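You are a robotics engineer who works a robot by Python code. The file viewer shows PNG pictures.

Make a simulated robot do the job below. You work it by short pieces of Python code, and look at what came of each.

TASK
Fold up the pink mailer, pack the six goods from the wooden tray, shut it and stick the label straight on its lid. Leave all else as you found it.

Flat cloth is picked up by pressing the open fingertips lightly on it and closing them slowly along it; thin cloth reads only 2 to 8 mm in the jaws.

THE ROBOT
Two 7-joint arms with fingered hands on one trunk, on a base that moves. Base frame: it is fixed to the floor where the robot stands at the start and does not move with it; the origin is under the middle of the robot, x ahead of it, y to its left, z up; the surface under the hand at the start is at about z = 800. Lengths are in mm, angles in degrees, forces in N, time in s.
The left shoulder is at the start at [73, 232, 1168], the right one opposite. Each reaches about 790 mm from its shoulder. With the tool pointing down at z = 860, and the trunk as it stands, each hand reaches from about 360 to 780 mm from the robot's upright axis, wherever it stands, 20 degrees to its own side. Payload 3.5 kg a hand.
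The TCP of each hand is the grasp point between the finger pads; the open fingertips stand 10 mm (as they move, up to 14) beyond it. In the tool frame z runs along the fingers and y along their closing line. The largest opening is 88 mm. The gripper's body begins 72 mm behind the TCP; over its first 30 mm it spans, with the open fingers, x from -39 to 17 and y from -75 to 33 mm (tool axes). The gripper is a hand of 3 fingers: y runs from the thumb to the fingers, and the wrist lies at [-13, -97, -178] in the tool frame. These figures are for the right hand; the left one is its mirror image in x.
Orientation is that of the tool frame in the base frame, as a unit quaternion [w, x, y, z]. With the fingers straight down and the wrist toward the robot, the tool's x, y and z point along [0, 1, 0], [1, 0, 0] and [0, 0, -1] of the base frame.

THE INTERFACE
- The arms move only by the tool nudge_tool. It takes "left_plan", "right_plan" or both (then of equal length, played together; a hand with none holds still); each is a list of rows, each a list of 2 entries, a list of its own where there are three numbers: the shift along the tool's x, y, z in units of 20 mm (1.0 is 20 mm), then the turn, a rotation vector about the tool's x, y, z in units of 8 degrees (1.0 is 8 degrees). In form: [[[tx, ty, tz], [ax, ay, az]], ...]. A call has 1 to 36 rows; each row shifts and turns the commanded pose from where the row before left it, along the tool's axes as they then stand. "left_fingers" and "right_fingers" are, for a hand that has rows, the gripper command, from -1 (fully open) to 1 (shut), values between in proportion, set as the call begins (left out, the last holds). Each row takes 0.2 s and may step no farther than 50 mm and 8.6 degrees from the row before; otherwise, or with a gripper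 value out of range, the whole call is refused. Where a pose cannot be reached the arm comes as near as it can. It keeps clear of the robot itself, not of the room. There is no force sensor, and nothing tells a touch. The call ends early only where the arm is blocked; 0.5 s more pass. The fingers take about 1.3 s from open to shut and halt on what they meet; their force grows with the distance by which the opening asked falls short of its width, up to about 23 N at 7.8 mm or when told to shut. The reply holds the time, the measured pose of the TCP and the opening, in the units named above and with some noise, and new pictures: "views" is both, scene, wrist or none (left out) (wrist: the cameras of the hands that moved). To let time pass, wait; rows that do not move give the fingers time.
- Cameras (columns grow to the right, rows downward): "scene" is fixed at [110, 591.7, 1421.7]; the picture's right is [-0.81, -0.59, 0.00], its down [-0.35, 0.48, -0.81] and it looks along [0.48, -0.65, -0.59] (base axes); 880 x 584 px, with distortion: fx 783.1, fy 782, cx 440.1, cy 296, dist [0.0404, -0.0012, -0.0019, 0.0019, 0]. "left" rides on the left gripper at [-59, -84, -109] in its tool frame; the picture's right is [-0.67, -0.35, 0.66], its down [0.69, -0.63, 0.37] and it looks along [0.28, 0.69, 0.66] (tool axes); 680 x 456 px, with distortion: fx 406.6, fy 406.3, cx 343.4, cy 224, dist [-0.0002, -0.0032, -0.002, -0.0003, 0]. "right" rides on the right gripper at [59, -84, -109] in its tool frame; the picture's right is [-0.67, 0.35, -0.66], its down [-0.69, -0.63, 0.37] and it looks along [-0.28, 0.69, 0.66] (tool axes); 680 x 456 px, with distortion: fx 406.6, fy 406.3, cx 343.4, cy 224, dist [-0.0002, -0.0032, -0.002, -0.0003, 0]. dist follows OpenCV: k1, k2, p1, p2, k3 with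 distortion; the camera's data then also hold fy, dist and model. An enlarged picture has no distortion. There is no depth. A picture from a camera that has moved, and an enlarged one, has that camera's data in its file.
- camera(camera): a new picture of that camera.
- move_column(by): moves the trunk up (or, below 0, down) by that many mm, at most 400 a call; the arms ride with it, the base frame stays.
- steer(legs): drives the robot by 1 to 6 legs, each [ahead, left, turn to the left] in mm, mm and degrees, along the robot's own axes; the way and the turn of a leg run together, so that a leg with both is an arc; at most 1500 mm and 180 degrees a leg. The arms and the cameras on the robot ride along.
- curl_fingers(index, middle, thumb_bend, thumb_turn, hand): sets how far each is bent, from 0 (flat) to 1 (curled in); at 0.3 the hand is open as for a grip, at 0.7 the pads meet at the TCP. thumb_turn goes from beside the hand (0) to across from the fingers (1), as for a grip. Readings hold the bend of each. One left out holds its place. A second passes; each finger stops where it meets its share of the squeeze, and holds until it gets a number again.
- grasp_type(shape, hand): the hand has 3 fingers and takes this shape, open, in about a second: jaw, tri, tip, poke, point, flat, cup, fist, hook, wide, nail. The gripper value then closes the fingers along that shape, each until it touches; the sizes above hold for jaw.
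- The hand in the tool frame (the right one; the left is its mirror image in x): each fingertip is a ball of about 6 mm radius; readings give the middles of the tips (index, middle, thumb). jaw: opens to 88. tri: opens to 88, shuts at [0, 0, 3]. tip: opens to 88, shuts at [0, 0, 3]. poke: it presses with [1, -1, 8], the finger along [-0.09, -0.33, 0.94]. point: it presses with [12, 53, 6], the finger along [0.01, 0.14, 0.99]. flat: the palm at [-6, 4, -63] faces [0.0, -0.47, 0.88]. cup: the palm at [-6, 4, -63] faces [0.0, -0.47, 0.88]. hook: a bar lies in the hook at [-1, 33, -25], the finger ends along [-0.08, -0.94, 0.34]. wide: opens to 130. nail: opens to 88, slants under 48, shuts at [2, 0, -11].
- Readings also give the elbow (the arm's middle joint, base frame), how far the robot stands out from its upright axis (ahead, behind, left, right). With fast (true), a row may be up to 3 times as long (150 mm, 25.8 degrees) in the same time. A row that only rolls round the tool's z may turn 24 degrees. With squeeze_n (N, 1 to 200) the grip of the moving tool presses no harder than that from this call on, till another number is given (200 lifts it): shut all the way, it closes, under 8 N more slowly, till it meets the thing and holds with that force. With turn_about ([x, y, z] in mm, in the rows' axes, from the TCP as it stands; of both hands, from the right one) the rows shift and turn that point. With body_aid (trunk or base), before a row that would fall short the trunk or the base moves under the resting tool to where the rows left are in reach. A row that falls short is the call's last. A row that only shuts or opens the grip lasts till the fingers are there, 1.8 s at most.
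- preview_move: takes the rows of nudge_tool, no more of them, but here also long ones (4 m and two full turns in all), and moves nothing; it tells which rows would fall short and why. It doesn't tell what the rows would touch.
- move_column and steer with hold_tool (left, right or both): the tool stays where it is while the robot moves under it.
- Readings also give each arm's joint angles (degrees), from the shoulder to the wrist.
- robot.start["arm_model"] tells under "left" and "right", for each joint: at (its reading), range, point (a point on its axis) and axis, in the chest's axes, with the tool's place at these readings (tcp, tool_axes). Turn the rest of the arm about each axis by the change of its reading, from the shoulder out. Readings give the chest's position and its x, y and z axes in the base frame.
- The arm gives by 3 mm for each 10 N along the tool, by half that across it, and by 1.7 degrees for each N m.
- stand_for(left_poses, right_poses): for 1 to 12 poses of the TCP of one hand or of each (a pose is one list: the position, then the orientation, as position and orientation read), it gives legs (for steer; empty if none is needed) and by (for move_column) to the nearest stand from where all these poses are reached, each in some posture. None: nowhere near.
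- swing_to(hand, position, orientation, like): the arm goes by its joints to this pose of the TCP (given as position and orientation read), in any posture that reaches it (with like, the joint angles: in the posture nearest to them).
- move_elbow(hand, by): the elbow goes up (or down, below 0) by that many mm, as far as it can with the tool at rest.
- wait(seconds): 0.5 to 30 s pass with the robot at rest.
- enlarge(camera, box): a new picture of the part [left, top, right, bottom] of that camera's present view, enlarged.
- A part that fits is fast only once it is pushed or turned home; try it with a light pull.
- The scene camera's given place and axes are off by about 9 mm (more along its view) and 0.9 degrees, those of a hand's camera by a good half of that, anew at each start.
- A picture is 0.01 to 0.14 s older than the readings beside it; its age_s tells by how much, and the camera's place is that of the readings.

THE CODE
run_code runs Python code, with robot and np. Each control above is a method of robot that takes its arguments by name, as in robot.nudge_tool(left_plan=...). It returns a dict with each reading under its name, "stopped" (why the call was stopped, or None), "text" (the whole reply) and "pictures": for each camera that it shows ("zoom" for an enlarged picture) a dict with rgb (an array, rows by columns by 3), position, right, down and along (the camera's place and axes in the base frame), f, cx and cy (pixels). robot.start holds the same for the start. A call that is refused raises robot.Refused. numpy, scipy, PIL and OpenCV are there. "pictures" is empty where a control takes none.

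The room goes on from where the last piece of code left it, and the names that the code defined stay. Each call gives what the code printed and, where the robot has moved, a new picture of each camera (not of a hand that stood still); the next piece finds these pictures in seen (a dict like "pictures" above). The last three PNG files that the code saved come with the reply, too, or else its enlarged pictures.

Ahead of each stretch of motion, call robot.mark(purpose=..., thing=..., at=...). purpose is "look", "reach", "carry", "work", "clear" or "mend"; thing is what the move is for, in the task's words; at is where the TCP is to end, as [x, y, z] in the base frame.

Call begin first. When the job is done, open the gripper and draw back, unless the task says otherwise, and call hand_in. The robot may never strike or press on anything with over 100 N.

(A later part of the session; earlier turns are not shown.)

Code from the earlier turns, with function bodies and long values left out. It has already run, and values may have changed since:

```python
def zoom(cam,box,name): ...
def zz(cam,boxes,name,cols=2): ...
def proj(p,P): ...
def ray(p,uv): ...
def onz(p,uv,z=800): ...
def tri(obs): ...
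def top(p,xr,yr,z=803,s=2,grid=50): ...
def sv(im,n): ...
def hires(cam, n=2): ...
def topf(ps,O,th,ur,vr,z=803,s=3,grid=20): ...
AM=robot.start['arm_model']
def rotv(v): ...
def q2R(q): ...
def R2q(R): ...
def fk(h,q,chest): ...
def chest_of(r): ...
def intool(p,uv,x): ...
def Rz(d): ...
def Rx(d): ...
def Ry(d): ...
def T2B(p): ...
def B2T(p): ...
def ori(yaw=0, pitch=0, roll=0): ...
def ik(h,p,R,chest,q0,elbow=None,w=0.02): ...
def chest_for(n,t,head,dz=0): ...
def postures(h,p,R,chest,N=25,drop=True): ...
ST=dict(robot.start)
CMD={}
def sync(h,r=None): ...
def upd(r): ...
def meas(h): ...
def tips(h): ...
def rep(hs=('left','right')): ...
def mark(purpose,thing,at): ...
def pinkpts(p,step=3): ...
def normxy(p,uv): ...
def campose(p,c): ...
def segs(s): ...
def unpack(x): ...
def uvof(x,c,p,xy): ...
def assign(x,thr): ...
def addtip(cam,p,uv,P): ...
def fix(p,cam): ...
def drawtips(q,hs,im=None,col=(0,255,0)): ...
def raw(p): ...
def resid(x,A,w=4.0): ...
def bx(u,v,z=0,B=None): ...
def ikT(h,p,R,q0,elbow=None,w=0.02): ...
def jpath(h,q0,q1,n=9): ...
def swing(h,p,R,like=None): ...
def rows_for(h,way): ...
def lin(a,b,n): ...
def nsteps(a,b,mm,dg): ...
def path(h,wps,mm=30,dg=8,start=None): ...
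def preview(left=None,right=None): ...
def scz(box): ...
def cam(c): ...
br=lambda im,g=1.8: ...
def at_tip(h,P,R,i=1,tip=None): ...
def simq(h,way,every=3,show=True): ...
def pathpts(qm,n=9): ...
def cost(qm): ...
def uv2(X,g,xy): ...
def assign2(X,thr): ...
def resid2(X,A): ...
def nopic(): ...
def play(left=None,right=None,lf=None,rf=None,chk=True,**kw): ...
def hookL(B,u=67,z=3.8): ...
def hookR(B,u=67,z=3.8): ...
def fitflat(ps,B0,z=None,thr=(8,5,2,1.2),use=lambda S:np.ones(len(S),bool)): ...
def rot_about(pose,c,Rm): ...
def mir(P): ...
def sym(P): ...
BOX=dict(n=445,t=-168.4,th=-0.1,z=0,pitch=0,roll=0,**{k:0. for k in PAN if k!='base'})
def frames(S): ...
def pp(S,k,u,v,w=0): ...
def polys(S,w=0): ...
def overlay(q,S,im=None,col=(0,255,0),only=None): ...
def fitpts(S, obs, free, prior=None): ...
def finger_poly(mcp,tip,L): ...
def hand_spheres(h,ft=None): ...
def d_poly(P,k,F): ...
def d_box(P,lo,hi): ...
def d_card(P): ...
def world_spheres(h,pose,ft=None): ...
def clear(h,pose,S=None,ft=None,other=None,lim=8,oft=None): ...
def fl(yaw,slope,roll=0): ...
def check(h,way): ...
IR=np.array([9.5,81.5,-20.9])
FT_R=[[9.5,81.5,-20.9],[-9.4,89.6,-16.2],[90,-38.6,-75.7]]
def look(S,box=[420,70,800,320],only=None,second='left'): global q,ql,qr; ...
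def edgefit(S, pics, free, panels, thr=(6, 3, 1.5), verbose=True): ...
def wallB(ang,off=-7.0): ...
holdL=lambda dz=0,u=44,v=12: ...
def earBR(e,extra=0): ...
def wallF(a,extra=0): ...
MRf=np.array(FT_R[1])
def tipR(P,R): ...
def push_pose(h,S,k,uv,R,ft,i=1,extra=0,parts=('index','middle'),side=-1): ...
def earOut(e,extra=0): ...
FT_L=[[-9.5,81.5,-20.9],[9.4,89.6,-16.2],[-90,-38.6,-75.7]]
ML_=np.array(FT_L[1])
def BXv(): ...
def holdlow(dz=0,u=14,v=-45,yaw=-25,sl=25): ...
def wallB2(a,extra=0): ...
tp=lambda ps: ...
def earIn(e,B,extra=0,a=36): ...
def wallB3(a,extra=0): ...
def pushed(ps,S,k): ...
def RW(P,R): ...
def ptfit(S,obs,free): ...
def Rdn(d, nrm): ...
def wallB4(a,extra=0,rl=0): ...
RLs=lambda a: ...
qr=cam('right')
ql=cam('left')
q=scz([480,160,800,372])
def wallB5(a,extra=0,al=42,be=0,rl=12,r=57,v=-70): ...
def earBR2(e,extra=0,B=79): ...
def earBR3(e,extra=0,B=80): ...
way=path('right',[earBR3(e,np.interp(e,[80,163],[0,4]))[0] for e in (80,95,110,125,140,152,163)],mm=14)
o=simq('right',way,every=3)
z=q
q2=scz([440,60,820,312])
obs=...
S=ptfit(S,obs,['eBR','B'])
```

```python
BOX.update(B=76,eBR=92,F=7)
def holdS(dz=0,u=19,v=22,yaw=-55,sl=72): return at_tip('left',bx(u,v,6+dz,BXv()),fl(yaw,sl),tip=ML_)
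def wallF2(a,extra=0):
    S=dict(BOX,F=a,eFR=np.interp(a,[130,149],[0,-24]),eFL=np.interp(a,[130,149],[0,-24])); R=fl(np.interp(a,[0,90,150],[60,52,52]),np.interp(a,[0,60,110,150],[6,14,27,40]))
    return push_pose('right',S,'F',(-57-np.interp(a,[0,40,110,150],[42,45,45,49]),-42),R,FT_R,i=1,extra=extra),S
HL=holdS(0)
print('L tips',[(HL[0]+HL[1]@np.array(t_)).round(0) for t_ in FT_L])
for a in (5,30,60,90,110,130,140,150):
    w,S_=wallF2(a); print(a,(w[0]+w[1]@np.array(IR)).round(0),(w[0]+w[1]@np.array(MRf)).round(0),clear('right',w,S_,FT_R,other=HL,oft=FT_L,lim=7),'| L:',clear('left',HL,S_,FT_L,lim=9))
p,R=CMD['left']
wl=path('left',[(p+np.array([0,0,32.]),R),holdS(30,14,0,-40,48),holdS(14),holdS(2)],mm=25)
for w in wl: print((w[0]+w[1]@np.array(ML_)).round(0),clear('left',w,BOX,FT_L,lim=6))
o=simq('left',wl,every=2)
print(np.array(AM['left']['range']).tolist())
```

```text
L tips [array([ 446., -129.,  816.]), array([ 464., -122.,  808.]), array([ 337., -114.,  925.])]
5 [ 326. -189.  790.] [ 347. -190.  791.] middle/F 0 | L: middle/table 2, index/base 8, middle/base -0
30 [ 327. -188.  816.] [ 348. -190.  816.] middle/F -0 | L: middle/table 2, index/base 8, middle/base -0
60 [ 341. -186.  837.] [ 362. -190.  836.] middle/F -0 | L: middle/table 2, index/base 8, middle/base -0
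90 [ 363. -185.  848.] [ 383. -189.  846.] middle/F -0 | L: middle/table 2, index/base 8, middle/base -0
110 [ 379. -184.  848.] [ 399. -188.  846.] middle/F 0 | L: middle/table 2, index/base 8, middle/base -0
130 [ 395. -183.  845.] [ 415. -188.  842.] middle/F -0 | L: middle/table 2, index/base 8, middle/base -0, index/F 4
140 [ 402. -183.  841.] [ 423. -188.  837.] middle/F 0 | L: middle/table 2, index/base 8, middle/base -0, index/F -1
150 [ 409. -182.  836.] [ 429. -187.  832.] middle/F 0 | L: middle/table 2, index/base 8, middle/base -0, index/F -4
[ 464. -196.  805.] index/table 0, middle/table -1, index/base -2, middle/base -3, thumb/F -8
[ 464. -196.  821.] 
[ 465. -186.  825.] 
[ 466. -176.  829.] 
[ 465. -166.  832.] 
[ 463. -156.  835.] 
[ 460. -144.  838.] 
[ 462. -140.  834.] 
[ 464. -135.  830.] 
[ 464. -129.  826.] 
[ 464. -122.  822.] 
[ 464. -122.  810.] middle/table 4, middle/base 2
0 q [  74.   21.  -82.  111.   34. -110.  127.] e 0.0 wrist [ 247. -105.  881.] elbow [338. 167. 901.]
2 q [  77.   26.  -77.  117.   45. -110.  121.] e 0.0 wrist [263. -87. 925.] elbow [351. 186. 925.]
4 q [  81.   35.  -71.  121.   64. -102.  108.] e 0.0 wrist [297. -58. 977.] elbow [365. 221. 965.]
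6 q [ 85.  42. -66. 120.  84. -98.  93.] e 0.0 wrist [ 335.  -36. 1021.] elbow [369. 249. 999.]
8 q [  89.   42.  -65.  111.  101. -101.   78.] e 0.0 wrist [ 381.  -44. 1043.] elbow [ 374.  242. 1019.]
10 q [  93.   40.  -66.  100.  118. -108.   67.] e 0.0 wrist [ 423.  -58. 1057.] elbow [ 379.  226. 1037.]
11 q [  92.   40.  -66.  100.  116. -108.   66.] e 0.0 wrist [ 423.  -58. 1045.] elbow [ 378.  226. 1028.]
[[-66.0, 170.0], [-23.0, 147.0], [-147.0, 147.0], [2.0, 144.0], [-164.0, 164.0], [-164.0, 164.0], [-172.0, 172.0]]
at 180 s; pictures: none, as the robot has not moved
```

```python
def holdS(dz=0,u=20,v=10,yaw=-28,sl=74): return at_tip('left',bx(u,v,6+dz,BXv()),fl(yaw,sl),tip=ML_)
HL=holdS(0)
print('L tips',[(HL[0]+HL[1]@np.array(t_)).round(0) for t_ in FT_L])
for a in (60,90,110,130,140,150):
    w,S_=wallF2(a); print(a,clear('right',w,S_,FT_R,other=HL,oft=FT_L,lim=12),'| L:',clear('left',HL,S_,FT_L,lim=9))
p,R=CMD['left']
wl=path('left',[(p+np.array([0,0,32.]),R),holdS(28,16,-10,-28,48),holdS(14),holdS(2)],mm=25)
o=simq('left',wl,every=4)
RM=lambda P,R: at_tip('right',P,R,tip=MRf)
back=[earBR3(e,0,76)[0] for e in (145,125,105,88)]
w1=RM(bx(-5,-130,30,BXv()),fl(62,24)); w2=RM(bx(-100,-110,28,BXv()),fl(60,14)); w3=RM(bx(-136,-80,16,BXv()),fl(60,8)); w4=RM(bx(-136,-62,-12,BXv()),fl(60,6))
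wr=path('right',back+[(w1[0],w1[1],25),(w2[0],w2[1],35),(w3[0],w3[1],30),(w4[0],w4[1],20),wallF2(3,-5)[0]],mm=18)
n=max(len(wl),len(wr)); print(len(wl),len(wr))
wl2=[CMD['left']]*4+wl; wl2=wl2+[wl2[-1]]*(len(wr)-len(wl2))
for w,l in zip(wr,wl2): print((w[0]+w[1]@np.array(MRf)).round(0),clear('right',w,BOX,FT_R,other=l,oft=FT_L,lim=8))
o=simq('right',wr,every=4)
```

```text
L tips [array([ 453., -149.,  816.]), array([ 466., -134.,  808.]), array([ 353., -187.,  928.])]
60 middle/F -0 | L: middle/table 2, index/base 8, middle/base -0
90 middle/F -0 | L: middle/table 2, index/base 8, middle/base -0
110 middle/F 0 | L: middle/table 2, index/base 8, middle/base -0
130 middle/F -0 | L: middle/table 2, index/base 8, middle/base -0, index/F 7
140 middle/F 0 | L: middle/table 2, index/base 8, middle/base -0, index/F 3
150 middle/F 0 | L: middle/table 2, index/base 8, middle/base -0, index/F -0
0 q [  74.   21.  -82.  111.   34. -110.  127.] e 0.0 wrist [ 247. -105.  881.] elbow [338. 167. 901.]
4 q [  81.   30.  -67.  118.   73. -113.  116.] e 0.0 wrist [298. -79. 993.] elbow [364. 198. 957.]
8 q [  90.   32.  -62.  102.  111. -117.  104.] e 0.0 wrist [ 384.  -93. 1053.] elbow [ 378.  191. 1011.]
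10 q [  91.   31.  -63.   96.  118. -118.  102.] e 0.0 wrist [ 407.  -99. 1047.] elbow [ 378.  184. 1012.]
11 17
[ 481. -219.  825.] middle/eBR -3
[ 473. -231.  827.] middle/eBR -7
[ 472. -238.  827.] index/eBR 7, middle/eBR -7
[ 470. -245.  827.] index/eBR 4, middle/eBR -6
[ 472. -258.  831.] index/eBR 6, middle/eBR 3
[ 459. -266.  831.] 
[ 445. -275.  832.] 
[ 414. -269.  832.] 
[ 382. -263.  831.] 
[ 350. -258.  830.] 
[ 331. -244.  824.] 
[ 313. -229.  818.] 
[ 312. -220.  804.] 
[ 312. -211.  790.] 
[ 324. -204.  788.] 
[ 336. -197.  786.] 
[ 347. -190.  784.] 
0 q [  33.   30.   -1.  114.   91. -103.    8.] e 0.0 wrist [ 344. -376.  957.] elbow [ 106. -431.  806.]
4 q [  35.   34.    6.  101.  110. -108.  -12.] e 0.0 wrist [ 371. -450.  948.] elbow [ 112. -450.  822.]
8 q [  16.   29.   17.  115.  117. -104.  -20.] e 0.0 wrist [ 269. -471.  904.] elbow [  11. -431.  783.]
12 q [   0.   13.   18.  123.  117. -102.  -34.] e 0.0 wrist [ 193. -434.  834.] elbow [ -70. -348.  757.]
16 q [   5.    7.   14.  117.  109. -101.  -37.] e 0.0 wrist [ 226. -404.  811.] elbow [ -40. -318.  747.]
at 180 s; pictures: none, as the robot has not moved
```

```python
def holdS(dz=0,u=23,v=8,yaw=-26,sl=75): return at_tip('left',bx(u,v,6+dz,BXv()),fl(yaw,sl),tip=ML_)
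p,R=CMD['left']
wl=path('left',[(p+np.array([0,0,32.]),R),holdS(28,16,-10,-28,48),holdS(12),holdS(0)+(6,),holdS(-9)+(5,)],mm=25)
wl2=[CMD['left']]*3+wl
print(len(wl2),len(wr))
mark('reach','mailer front wall',wr[-1][0])
play(left=wl2,right=wr)
rep()
S=dict(BOX)
look(S,[440,60,820,380])
S=edgefit(S,[q,qr,ql],['B','lid','eBR','eBL','n','t','th','F'],['wL','tuck','wR','eBL','eBR','iR','oR','eFR','F','eFL','oL','iL'],thr=(10,5,2.5,1.5)); sv(overlay(q,S,br(q['rgb'],1.3)),'a.png')
```

```text
17 17
left 17 rows; ik err 0.0, limit margin 26, elbow t min 167, forearm clear 59, end q [90, 30, -63, 94, 117, -118, 102] elbow [ 377.  178. 1006.]
right 17 rows; ik err 0.0, limit margin 20, elbow t min -453, forearm clear 110, end q [5, 7, 14, 117, 109, -101, -37] elbow [ -40. -318.  747.]
left T [ 390.7 -109.4  840.9] err [ 1.  -1.4  5.2] rot [-0.8 -1.3  0. ] gap 137.1 bend [0.01, 0.01, 0.06, 0.0] 
   tips [[457.3, -153.2, 815.5], [469.4, -139.1, 807.4], [359.2, -193.9, 924.0]] q [91, 31, -63, 96, 116, -118, 103] elb [ 379.  178. 1009.]
right T [ 306.7 -239.4  718.8] err [ 0.   1.7 -1. ] rot [ 0.1 -0.1 -0.4] gap 138.9 bend [0.0, 0.0, 0.0, 0.03] 
   tips [[325.7, -187.9, 781.5], [347.0, -188.2, 782.5], [191.1, -257.9, 759.1]] q [3, 13, 9, 118, 108, -91, -39] elb [ -53. -349.  754.]
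{'B': 66.1, 'lid': 12.4, 'eBR': 75.3, 'eBL': -8.0, 'n': 446.7, 't': -146.1, 'th': 2.2, 'F': 11.2} n 208 med 0.18
at 184 s; pictures: scene, right, left, a.png
```

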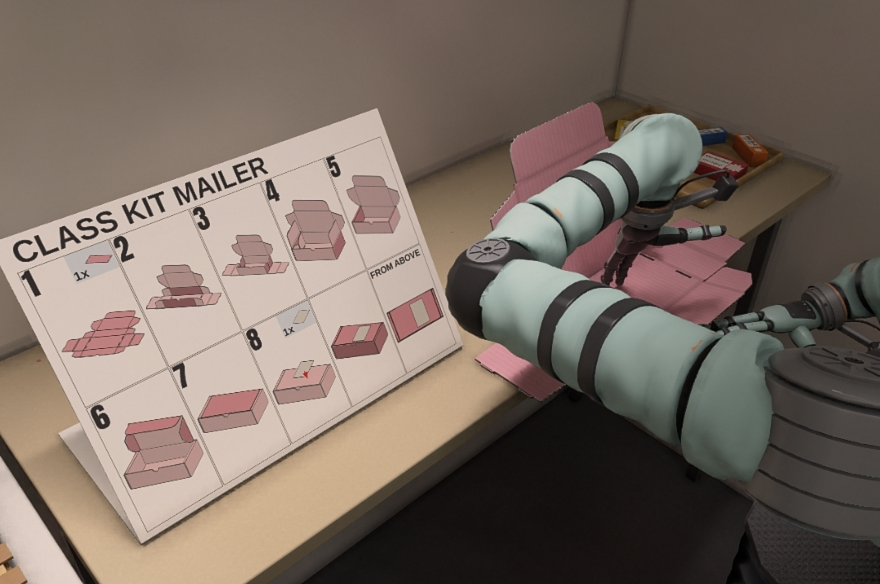

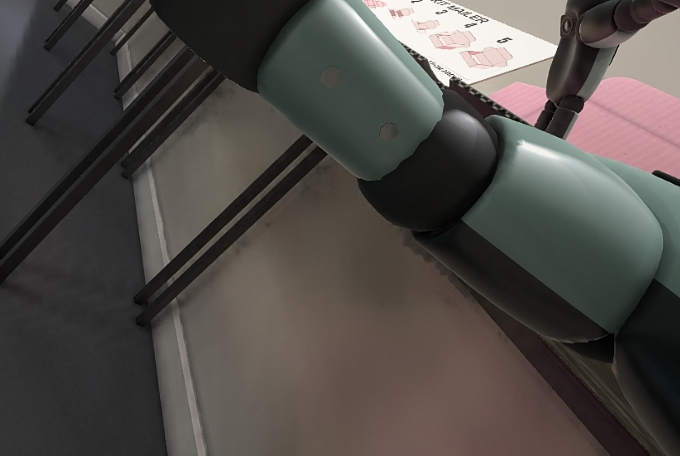

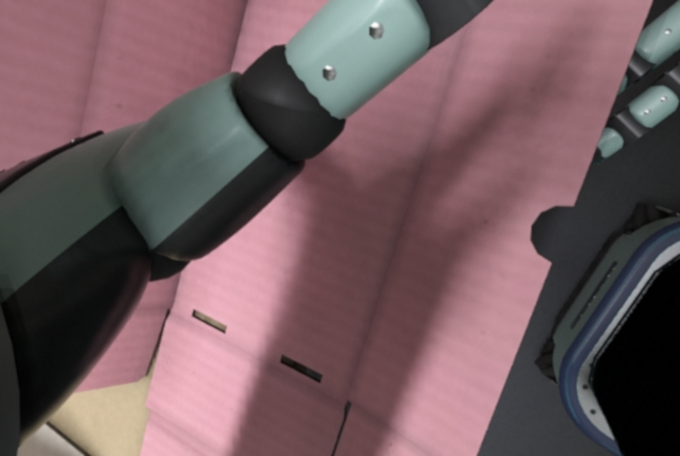

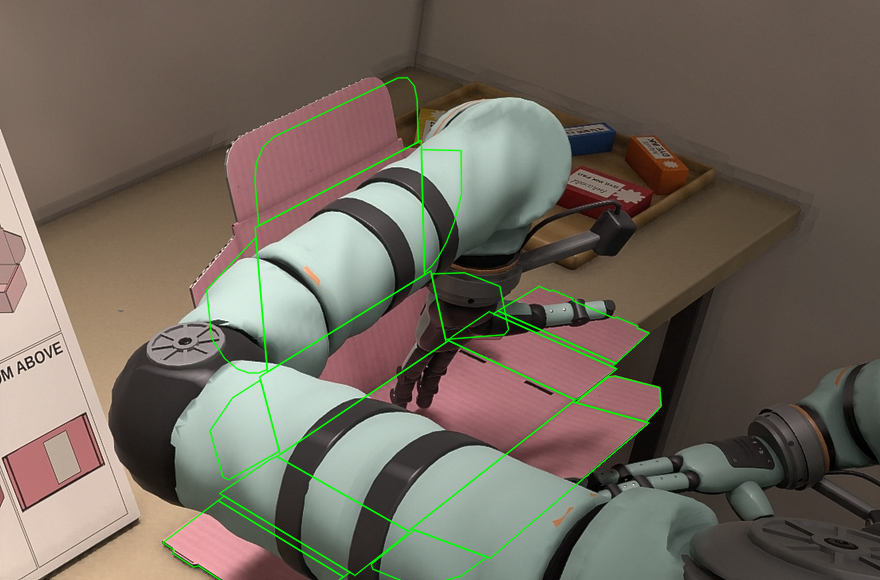

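```python
BOX.update(n=446.7,t=-146.0,th=2.2,B=68,lid=1,F=11)
A=[12,25,38,51,64,77,90,102,114,126,138,150]
way=path('right',[wallF2(a,np.interp(a,[10,90,150],[2,5,8]))[0] for a in A],mm=14)
mark('work','mailer front wall',way[-1][0])
try: play(right=way)
except RuntimeError as e: print(e)
rep()
S=dict(BOX,F=146,eFR=-20,eFL=-20)
look(S,[560,170,800,330])
sv(np.hstack([overlay(ql,S,br(ql['rgb'],1.2)),overlay(qr,S,br(qr['rgb'],1.2))]),'b.png')
```

```text
right 14 rows; ik err 0.0, limit margin 13, elbow t min -457, forearm clear 160, end q [35, 37, -8, 123, 97, -110, 21] elbow [ 110. -457.  827.]
left T [ 390.4 -109.1  837.3] err [ 0.7 -1.2  1.6] rot [-0.5 -0.6  0.1] gap 138.7 bend [0.0, 0.0, 0.04, 0.0] 
   tips [[460.1, -154.5, 811.8], [481.0, -145.3, 807.4], [360.2, -194.6, 920.2]] q [91, 30, -63, 95, 117, -118, 103] elb [ 377.  180. 1007.]
right T [ 371.5 -251.6  808.6] err [-0.3  1.5  1.7] rot [ 0.6 -0.5 -0.2] gap 138.9 bend [0.0, 0.0, 0.0, 0.03] 
   tips [[412.8, -183.0, 831.9], [426.2, -183.2, 826.6], [275.4, -228.0, 882.9]] q [35, 39, -9, 124, 97, -108, 22] elb [ 109. -462.  829.]
at 187 s; pictures: scene, right, left, a.png, b.png
```

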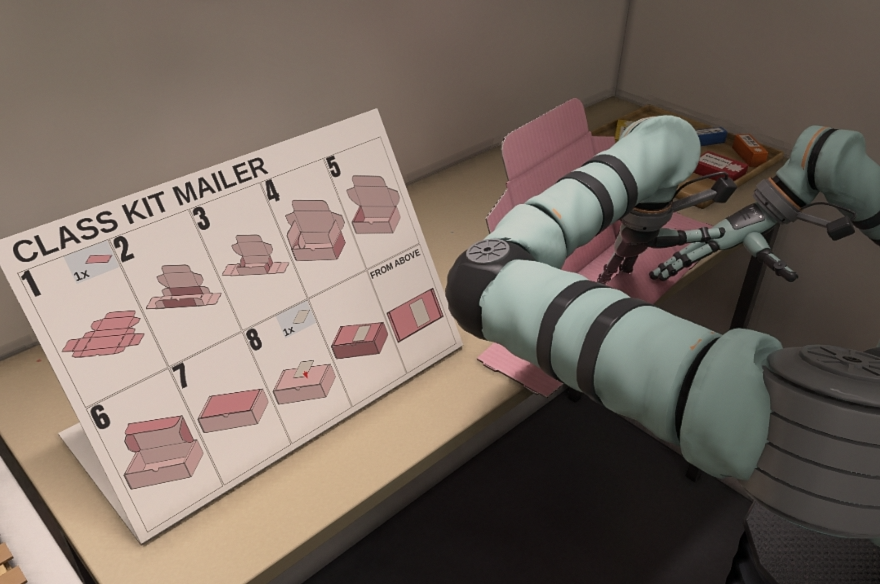

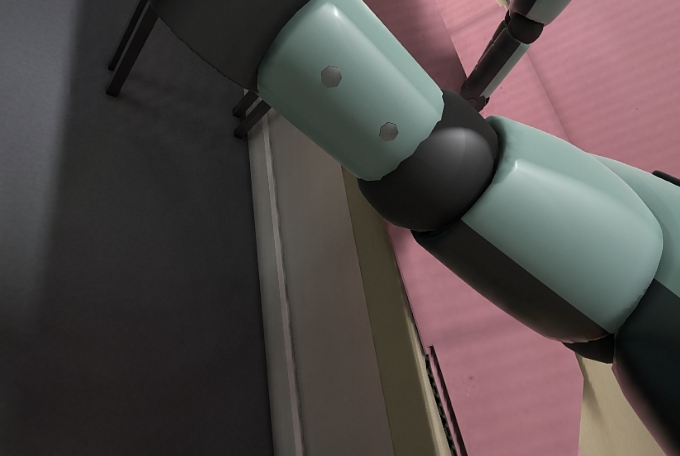

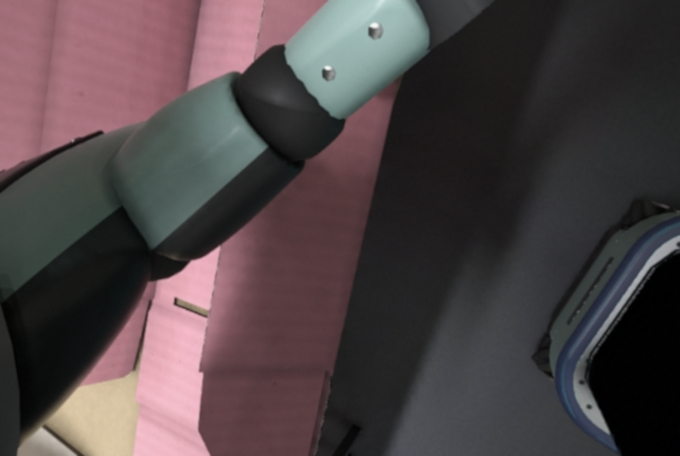

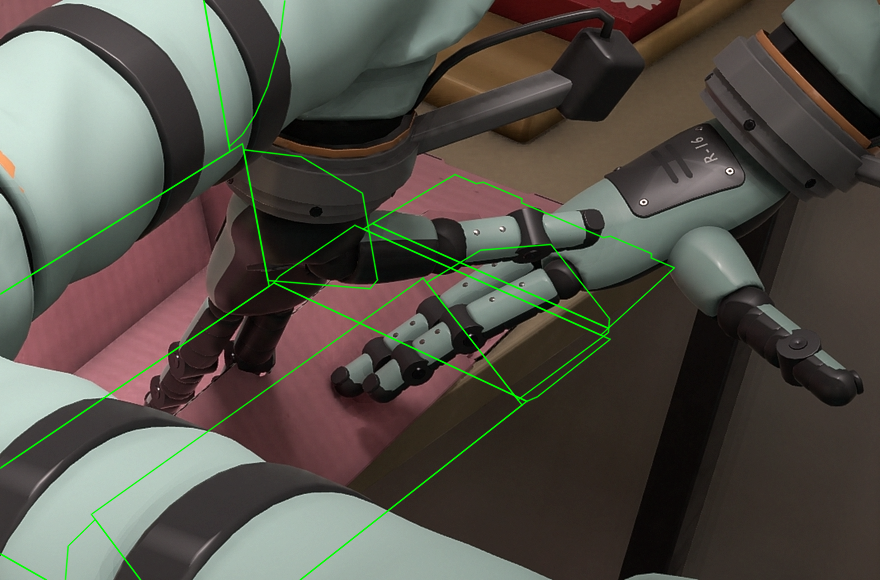

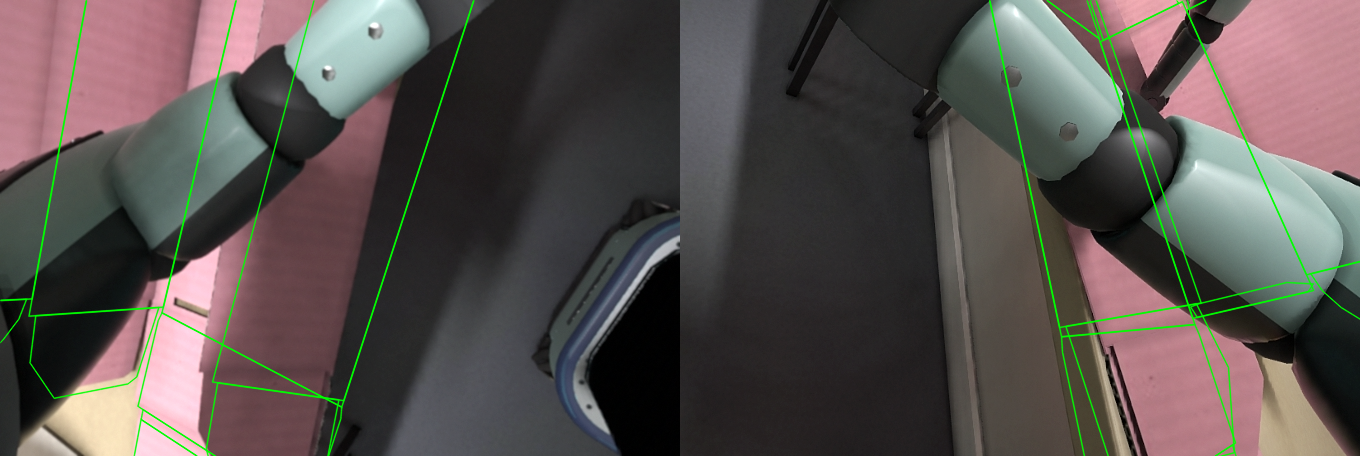

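```python
q2=scz([420,70,800,420]); q3=scz([460,320,600,413])
S=dict(BOX,n=466,t=-150,th=8,F=142,eFR=-15,eFL=-15,B=68)
obs=[(ql,'F',(-117.7,105,0),(203,372)),(ql,'eFL',(-59.5,105,0),(327,373)),(ql,'base',(57,108.5,1),(150,299)),(ql,'oL',(58.3,169.5,1),(136,385)),(qr,'oR',(-58.3,-169.5,1),(433,347)),(qr,'iR',(53.9,-176,1),(583,377))]
S=ptfit(S,obs[:3]+obs[4:5],['n','t','th','F'])
S=edgefit(S,[q2,q3,ql,qr],['n','t','th','F','B','lid'],['tuck','wL','oL','iL','iR','oR','F'],thr=(8,4,2))
sv(overlay(q2,S,br(q2['rgb'],1.3)),'a.png')
sv(np.hstack([overlay(ql,S,br(ql['rgb'],1.2)),overlay(qr,S,br(qr['rgb'],1.2))]),'b.png')
```

```text
{'n': 456.6, 't': -127.1, 'th': -1.8, 'F': 176.9} res mm [ -1.5  -4.3 -18.4  26.1 -12.2  16.2 -11.5  40.2]
{'n': 459.2, 't': -135.2, 'th': -3.0, 'F': 176.9, 'B': 69.3, 'lid': 0.3} n 48 med 0.44
at 187 s; pictures: a.png, b.png
```

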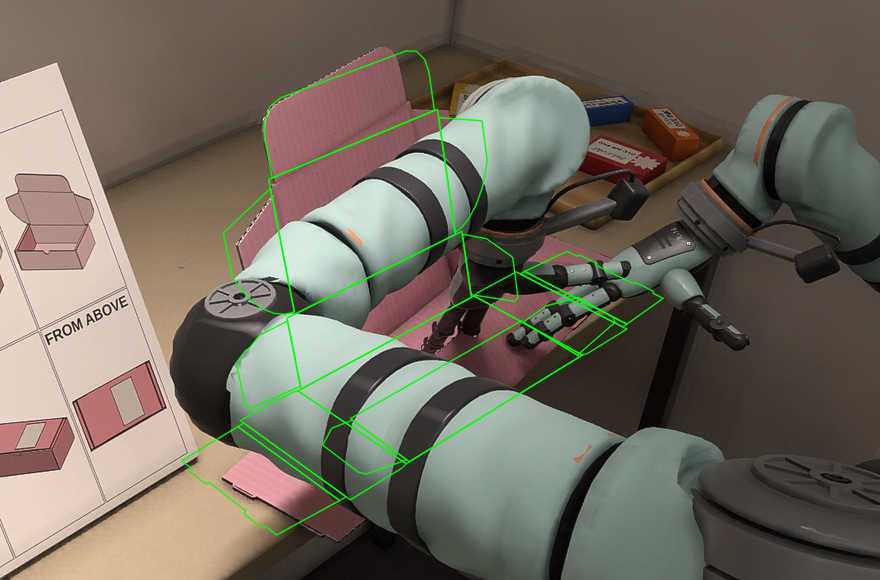

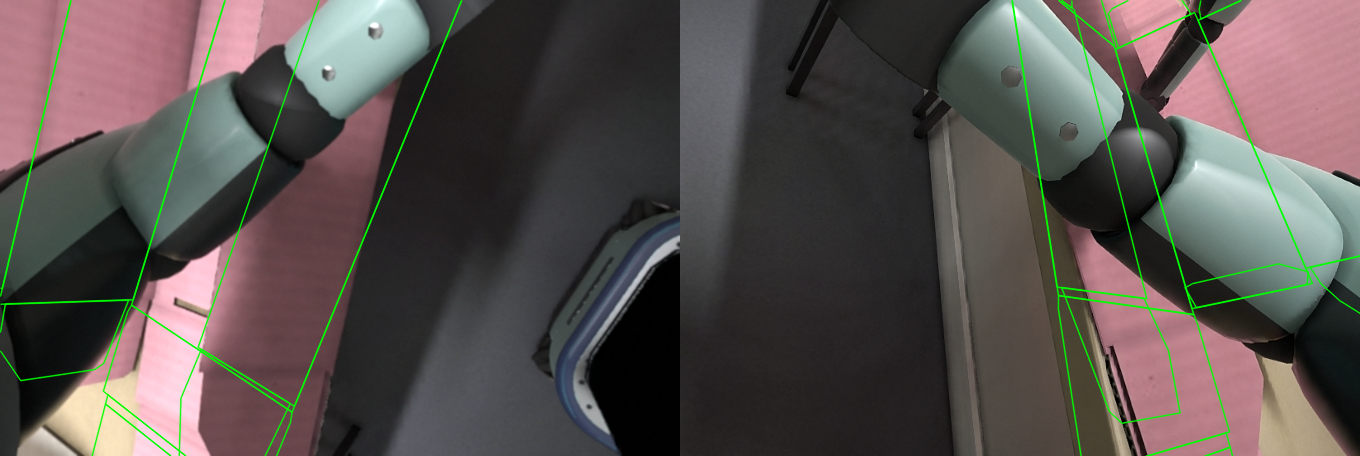

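```python
S=dict(BOX,n=466,t=-150,th=8,F=142,eFR=-5,eFL=-5,B=68)
obs=[(ql,'F',(-117.7,105,0),(203,372)),(ql,'eFL',(-59.5,105,0),(327,373)),(ql,'base',(57,108.5,1),(150,299)),(q2,'iL',(50.8,235.4,1),(222,474)),(qr,'eFR',(-59.5,-153.5,0),(430,347))]
S=ptfit(S,obs,['n','t','th','F'])
S=edgefit(S,[q2,q3,ql,qr],['n','t','th','F','B','lid','eFR','eFL'],['tuck','wL','oL','iL','iR','oR','F','eFR','eFL'],thr=(6,3,2))
sv(overlay(q2,S,br(q2['rgb'],1.3)),'a.png')
sv(np.hstack([overlay(ql,S,br(ql['rgb'],1.2)),overlay(qr,S,br(qr['rgb'],1.2))]),'b.png')
print(clear('right',meas('right'),S,np.array(ST['right_fingertips']),lim=6),'|',clear('left',meas('left'),S,np.array(ST['left_fingertips']),lim=10))
```

```text
{'n': 452.5, 't': -137.4, 'th': 0.7, 'F': 161.9} res mm [ -0.4  -1.5  -5.6  18.5  -2.6  12.1 -15.8   0.4  -4.   34.8]
{'n': 452.7, 't': -147.9, 'th': 1.1, 'F': 153.2, 'B': 70.9, 'lid': -9.0, 'eFR': 19.3, 'eFL': -1.8} n 100 med 0.52
middle/F 2 | index/table 6, middle/table 1, index/base 4, middle/base -1, index/F -0
at 187 s; pictures: a.png, b.png
```

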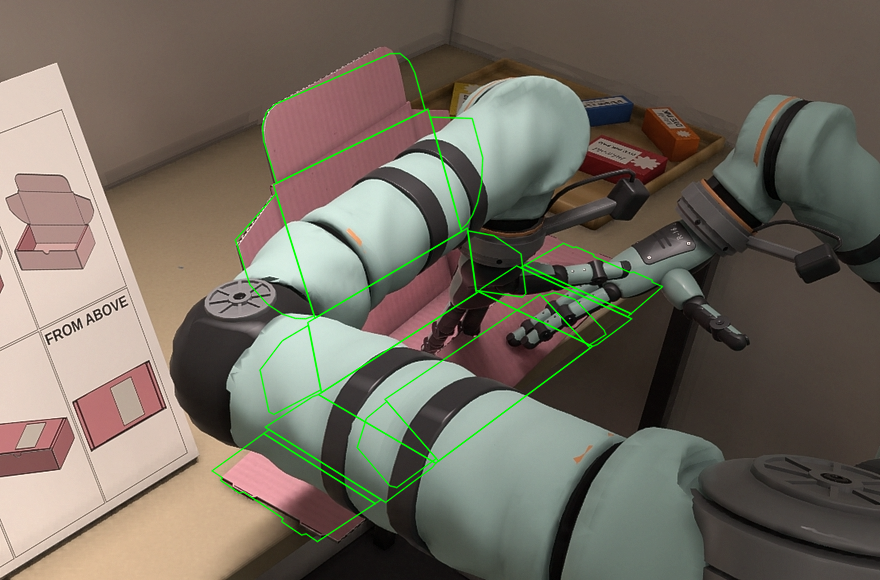

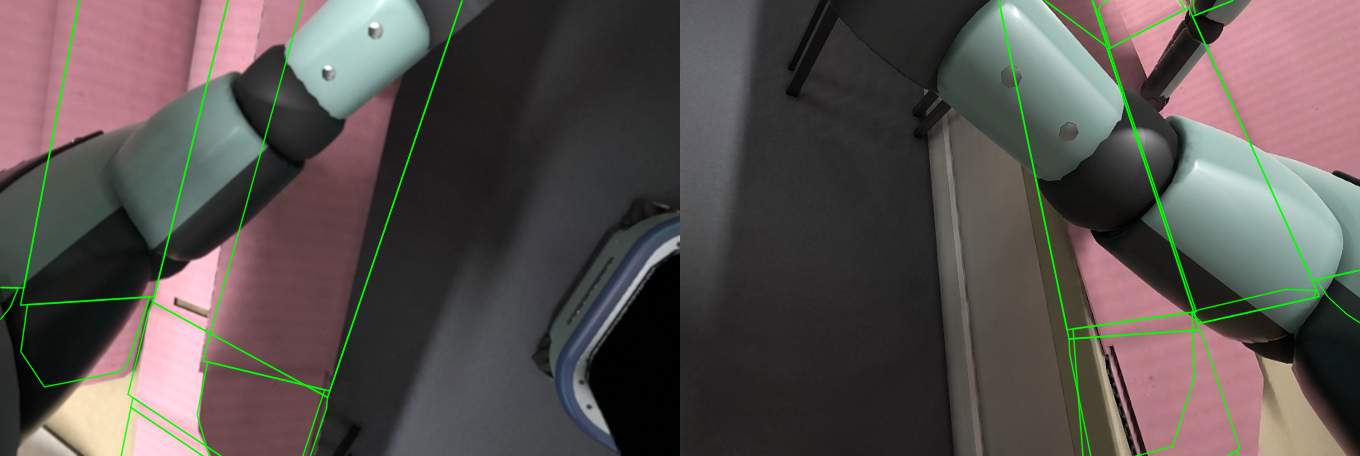

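```python
S=dict(BOX,n=466,t=-150,th=8,F=142,eFR=-5,eFL=-5,B=68)
obs=[(ql,'F',(-117.7,105,0),(203,372)),(ql,'eFL',(-59.5,105,0),(327,373)),(ql,'base',(57,108.5,1),(150,299)),(q2,'iL',(50.8,235.4,1),(222,474)),(qr,'eFR',(-59.5,-105,0),(430,347))]
S=ptfit(S,obs,['n','t','th','F'])
S=edgefit(S,[q2,q3,ql,qr],['n','t','th','F','B','lid','eFR','eFL'],['tuck','wL','oL','iL','iR','oR','F','eFR','eFL'],thr=(4,2.5,1.5))
sv(overlay(q2,S,br(q2['rgb'],1.3)),'a.png')
sv(np.hstack([overlay(ql,S,br(ql['rgb'],1.2)),overlay(qr,S,br(qr['rgb'],1.2))]),'b.png')
print(clear('right',meas('right'),S,np.array(ST['right_fingertips']),lim=6),'|',clear('left',meas('left'),S,np.array(ST['left_fingertips']),lim=10))
```

```text
{'n': 462.7, 't': -152.6, 'th': 5.8, 'F': 133.3} res mm [-1.7  0.4  0.4 -1.  -0.   0.9  0.2  0.3 -1.2  0.9]
{'n': 463.6, 't': -151.1, 'th': 6.5, 'F': 136.9, 'B': 67.3, 'lid': 0.4, 'eFR': -2.7, 'eFL': 1.1} n 228 med 0.33
middle/F 1 | index/table 6, middle/table 1, index/base 4, middle/base -1, index/F -5
at 187 s; pictures: a.png, b.png
```

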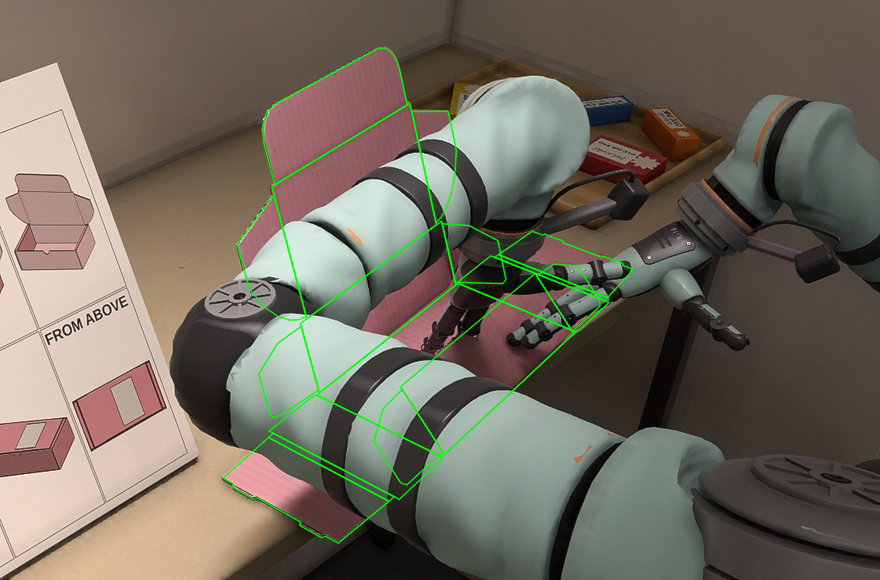

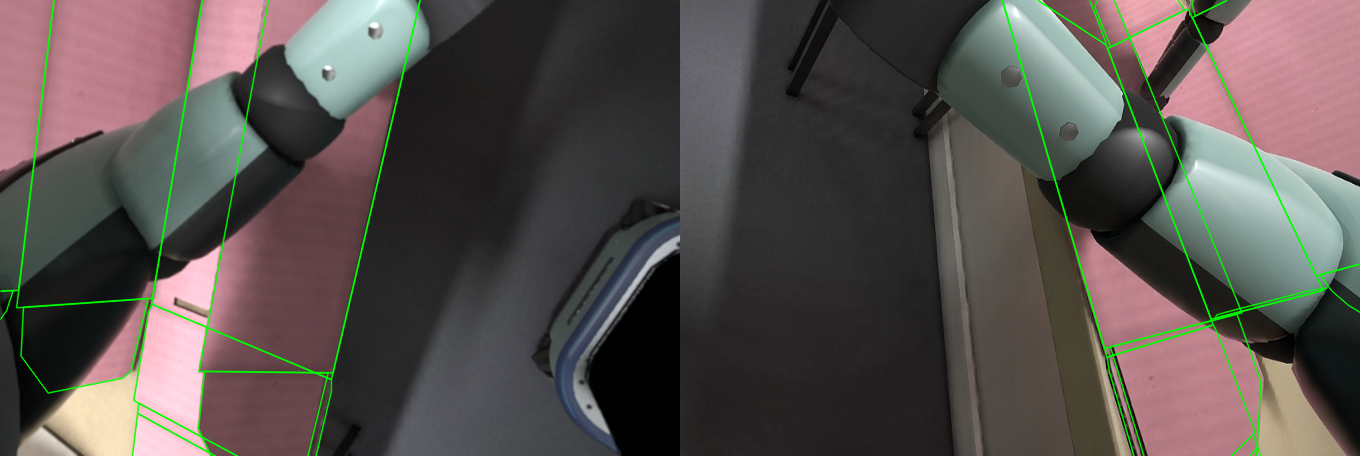

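```python
BOX.update(n=463.4,t=-151.4,th=6.4,B=67.5,lid=0.5,F=136,eFR=-2,eFL=0)
Rl=CMD['left'][1]
LM=lambda P,R: at_tip('left',P,R,tip=ML_)
p,R=CMD['left']
wl=path('left',[(p+np.array([10,3,22.]),R),LM(bx(12,22,56,BXv()),Rl),LM(bx(-22,36,50,BXv()),Rl),LM(bx(-21,36,38,BXv()),Rl)+(7,),LM(bx(-16,36,20,BXv()),Rl)+(6,)],mm=22)
for w in wl: print((w[0]+w[1]@np.array(ML_)).round(0),clear('left',w,BOX,FT_L,other=meas('right'),oft=FT_R,lim=6))
mark('work','mailer front wall',wl[-1][0])
try: play(left=wl)
except RuntimeError as e: print(e)
rep()
S=dict(BOX,F=147,eFR=-18,eFL=-18)
look(S,[420,70,800,420])
S=edgefit(S,[q,ql,qr],['n','t','th','F','eFR','eFL'],['tuck','wL','oL','iL','iR','oR','F','eFR','eFL'],thr=(6,3,1.5))
sv(overlay(q,S,br(q['rgb'],1.3)),'a.png')
sv(np.hstack([overlay(ql,S,br(ql['rgb'],1.2)),overlay(qr,S,br(qr['rgb'],1.2))]),'b.png')
```

```text
[ 474. -135.  810.] middle/table 4, middle/base 2, index/F -2
[ 479. -133.  821.] index/F 5
[ 476. -131.  840.] 
[ 473. -128.  858.] 
[ 455. -123.  855.] 
[ 438. -118.  852.] middle/F 5
[ 438. -118.  846.] middle/F 1
[ 439. -118.  840.] middle/F -4
[ 440. -118.  836.] middle/F -6
[ 441. -118.  831.] index/F 3, middle/F -6
[ 442. -118.  826.] index/F -1, middle/F -6
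[ 443. -117.  822.] index/F -5, middle/F -6
left 12 rows; ik err 0.0, limit margin 37, elbow t min 179, forearm clear 150, end q [93, 35, -64, 103, 122, -118, 108] elbow [ 380.  199. 1027.]
left T [365.3 -90.6 860.6] err [ 0.8 -1.3  1.9] rot [-0.2 -0.  -0.1] gap 138.1 bend [0.0, 0.0, 0.03, 0.0] 
   tips [[431.8, -134.8, 832.8], [444.0, -118.2, 823.8], [335.2, -175.5, 944.4]] q [93, 35, -64, 104, 122, -119, 109] elb [ 380.  201. 1030.]
right T [ 372.9 -253.2  806. ] err [ 1.1 -0.1 -0.9] rot [ 0.   0.1 -0.3] gap 138.9 bend [0.0, 0.0, 0.0, 0.03] 
   tips [[414.6, -184.5, 828.2], [435.3, -188.6, 824.7], [277.7, -228.8, 881.1]] q [35, 39, -9, 124, 96, -108, 23] elb [ 111. -464.  833.]
{'n': 464.3, 't': -150.1, 'th': 6.1, 'F': 147.2, 'eFR': 3.5, 'eFL': -28.2} n 58 med 0.40
at 191 s; pictures: scene, left, a.png, b.png
```

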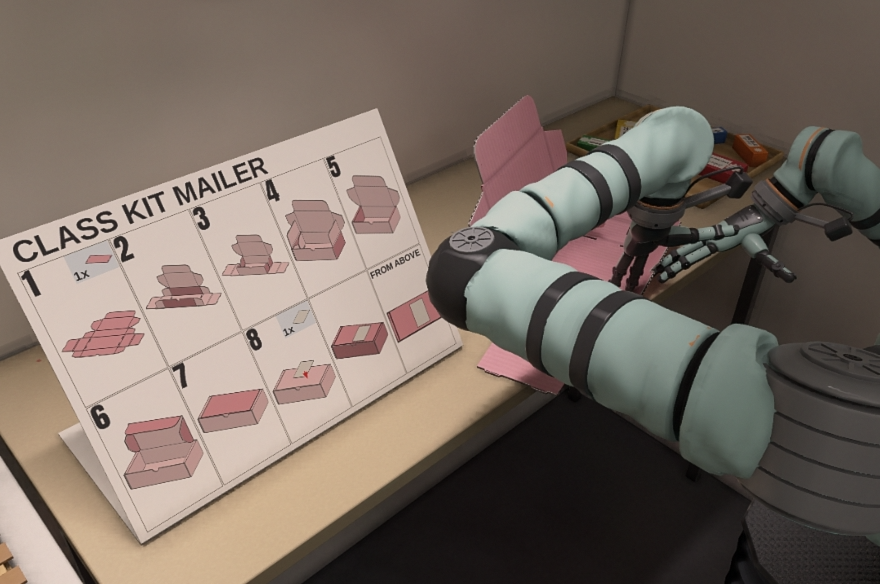

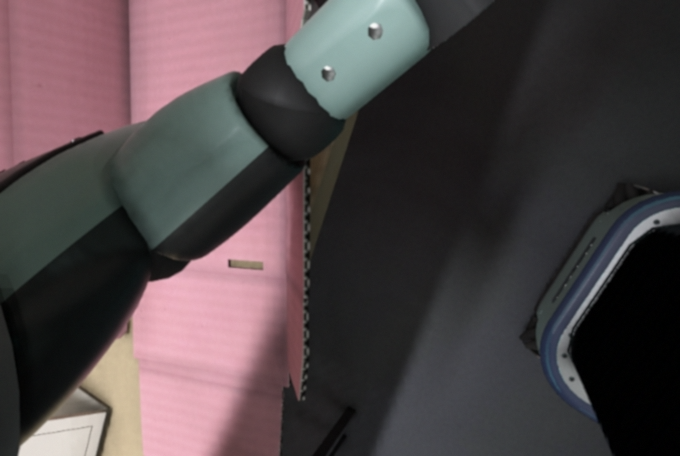

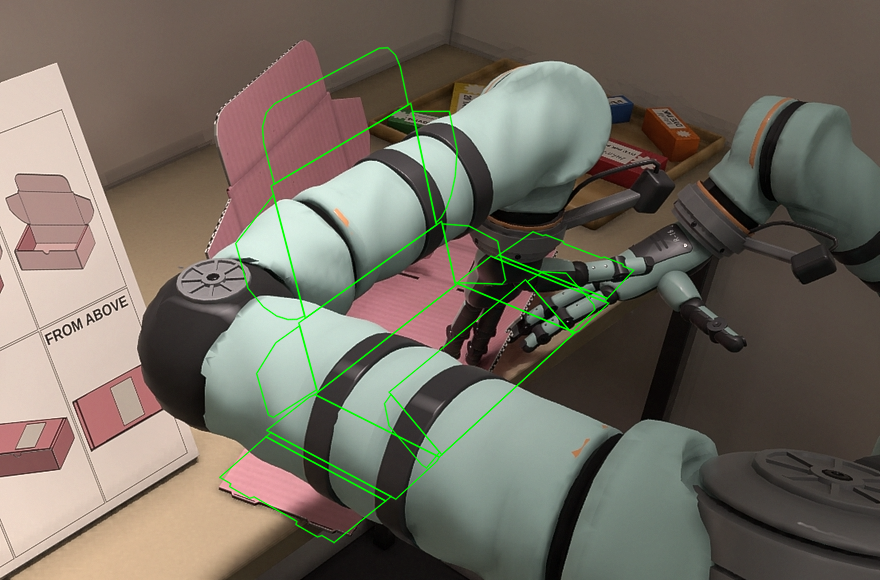

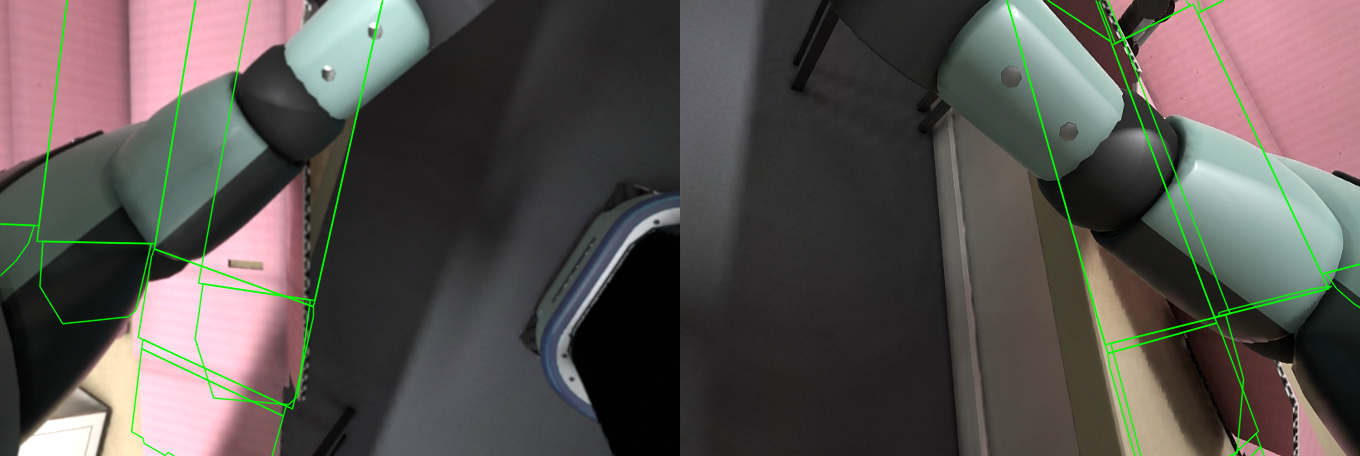

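```python
S=dict(BOX,n=495,t=-130,th=20,F=70,eFR=0,eFL=0,B=68)
obs=[(q,'iL',(50.8,235.4,1),(219,486)),(q,'wR',(202.8,-149.1,1),(360,97)),(q,'wR',(220.4,-96.5,1),(333,98)),(q,'wL',(202.8,149.1,1),(208,247)),(ql,'base',(42,102,1),(0,0))][:4]+[(ql,'base',(-18,102,1),(229,264)),(ql,'base',(-42,102,1),(263,265))]
S=ptfit(S,obs,['n','t','th','B'])
S=edgefit(S,[q,ql,qr],['n','t','th','F','B','lid','eFR','eFL'],['tuck','wL','wR','oL','iL','iR','oR','F','eFR','eFL'],thr=(6,3,1.5))
sv(overlay(q,S,br(q['rgb'],1.3)),'a.png')
sv(np.hstack([overlay(ql,S,br(ql['rgb'],1.2)),overlay(qr,S,br(qr['rgb'],1.2))]),'b.png')
print(clear('right',meas('right'),S,np.array(ST['right_fingertips']),lim=6),'|',clear('left',meas('left'),S,np.array(ST['left_fingertips']),lim=10))
```

```text
{'n': 505.9, 't': -141.5, 'th': 18.3, 'B': 67.6} res mm [ 1.   1.3  1.6  1.2  0.2  3.5 -0.8  3.7 -2.8 -2.4 -1.8 -1. ]
{'n': 509.8, 't': -141.2, 'th': 18.8, 'F': 66.4, 'B': 69.1, 'lid': -0.1, 'eFR': -0.9, 'eFL': 0.0} n 178 med 0.28
 | index/F -6, middle/F 4
at 191 s; pictures: a.png, b.png
```

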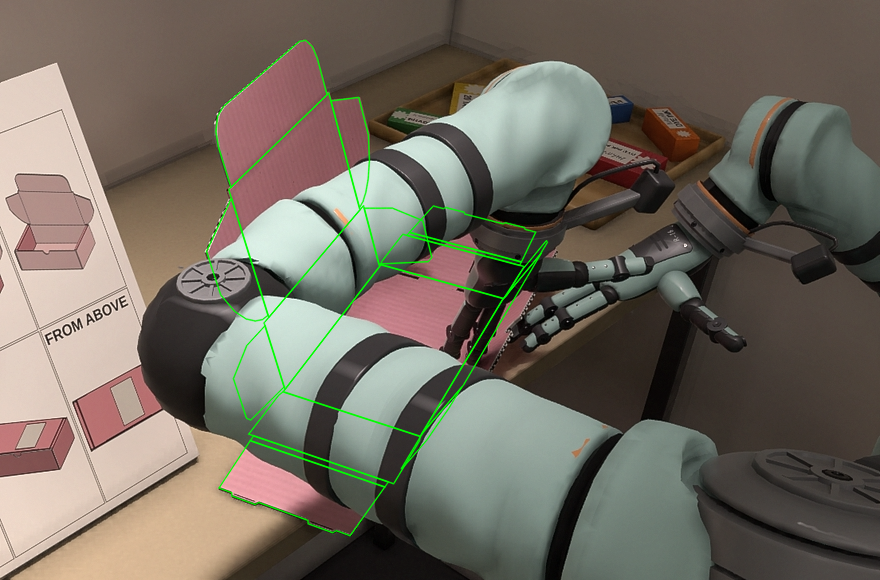

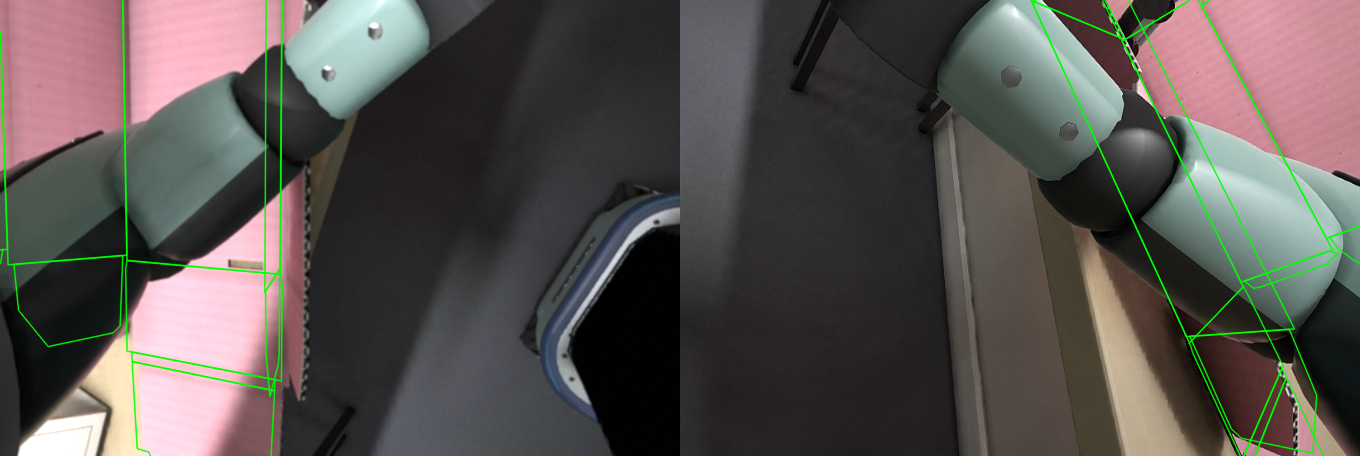

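```python
S=ptfit(dict(S,F=52),[(ql,'eFL',(-99.5,157.6,0),(301,400))],['F'])
S=edgefit(S,[q,ql,qr],['n','t','th','F','B','eFR','eFL'],['tuck','wL','wR','oL','iL','iR','oR','F','eFR','eFL'],thr=(4,2.5,1.5))
sv(np.hstack([overlay(ql,S,br(ql['rgb'],1.2)),overlay(qr,S,br(qr['rgb'],1.2))]),'b.png')
print(clear('right',meas('right'),S,np.array(ST['right_fingertips']),lim=12),'|',clear('left',meas('left'),S,np.array(ST['left_fingertips']),lim=10))
print({k:v for k,v in ST.items() if k not in('text','pictures') and 'right' in k})
```

```text
{'F': 47.4} res mm [-0.6 -3.6]
{'n': 509.8, 't': -141.1, 'th': 18.8, 'F': 50.8, 'B': 69.2, 'eFR': -3.8, 'eFL': -3.3} n 190 med 0.25
index/F 10, middle/F -2 | index/F 2, middle/F 9
{'right_position': [320.0, -317.5, 806.0], 'right_orientation': [0.003, 0.414, 0.91, 0.008], 'right_finger_gap': 138.9, 'right_shape': 'fingers', 'right_bend': [0.0, 0.0, 0.0, 0.03], 'right_fingertips': [[9.9, 80.1, -20.8], [-8.8, 89.7, -17.2], [90.0, -38.6, -75.7]], 'right_joint angles': [35.2, 38.9, -9.4, 124.1, 96.5, -108.3, 22.6], 'right_elbow': [23.5, -476.6, 833.0], "right joints allow a turn about the tool's z of": [70.0, -170.0], 'right hand out of reach, approached as far as the arm can': 'row 4 (row 4: joint 1, 2 at its end (1 is at the shoulder); short by 28.0 mm and 0.0 degrees)'}
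at 191 s; pictures: b.png
```

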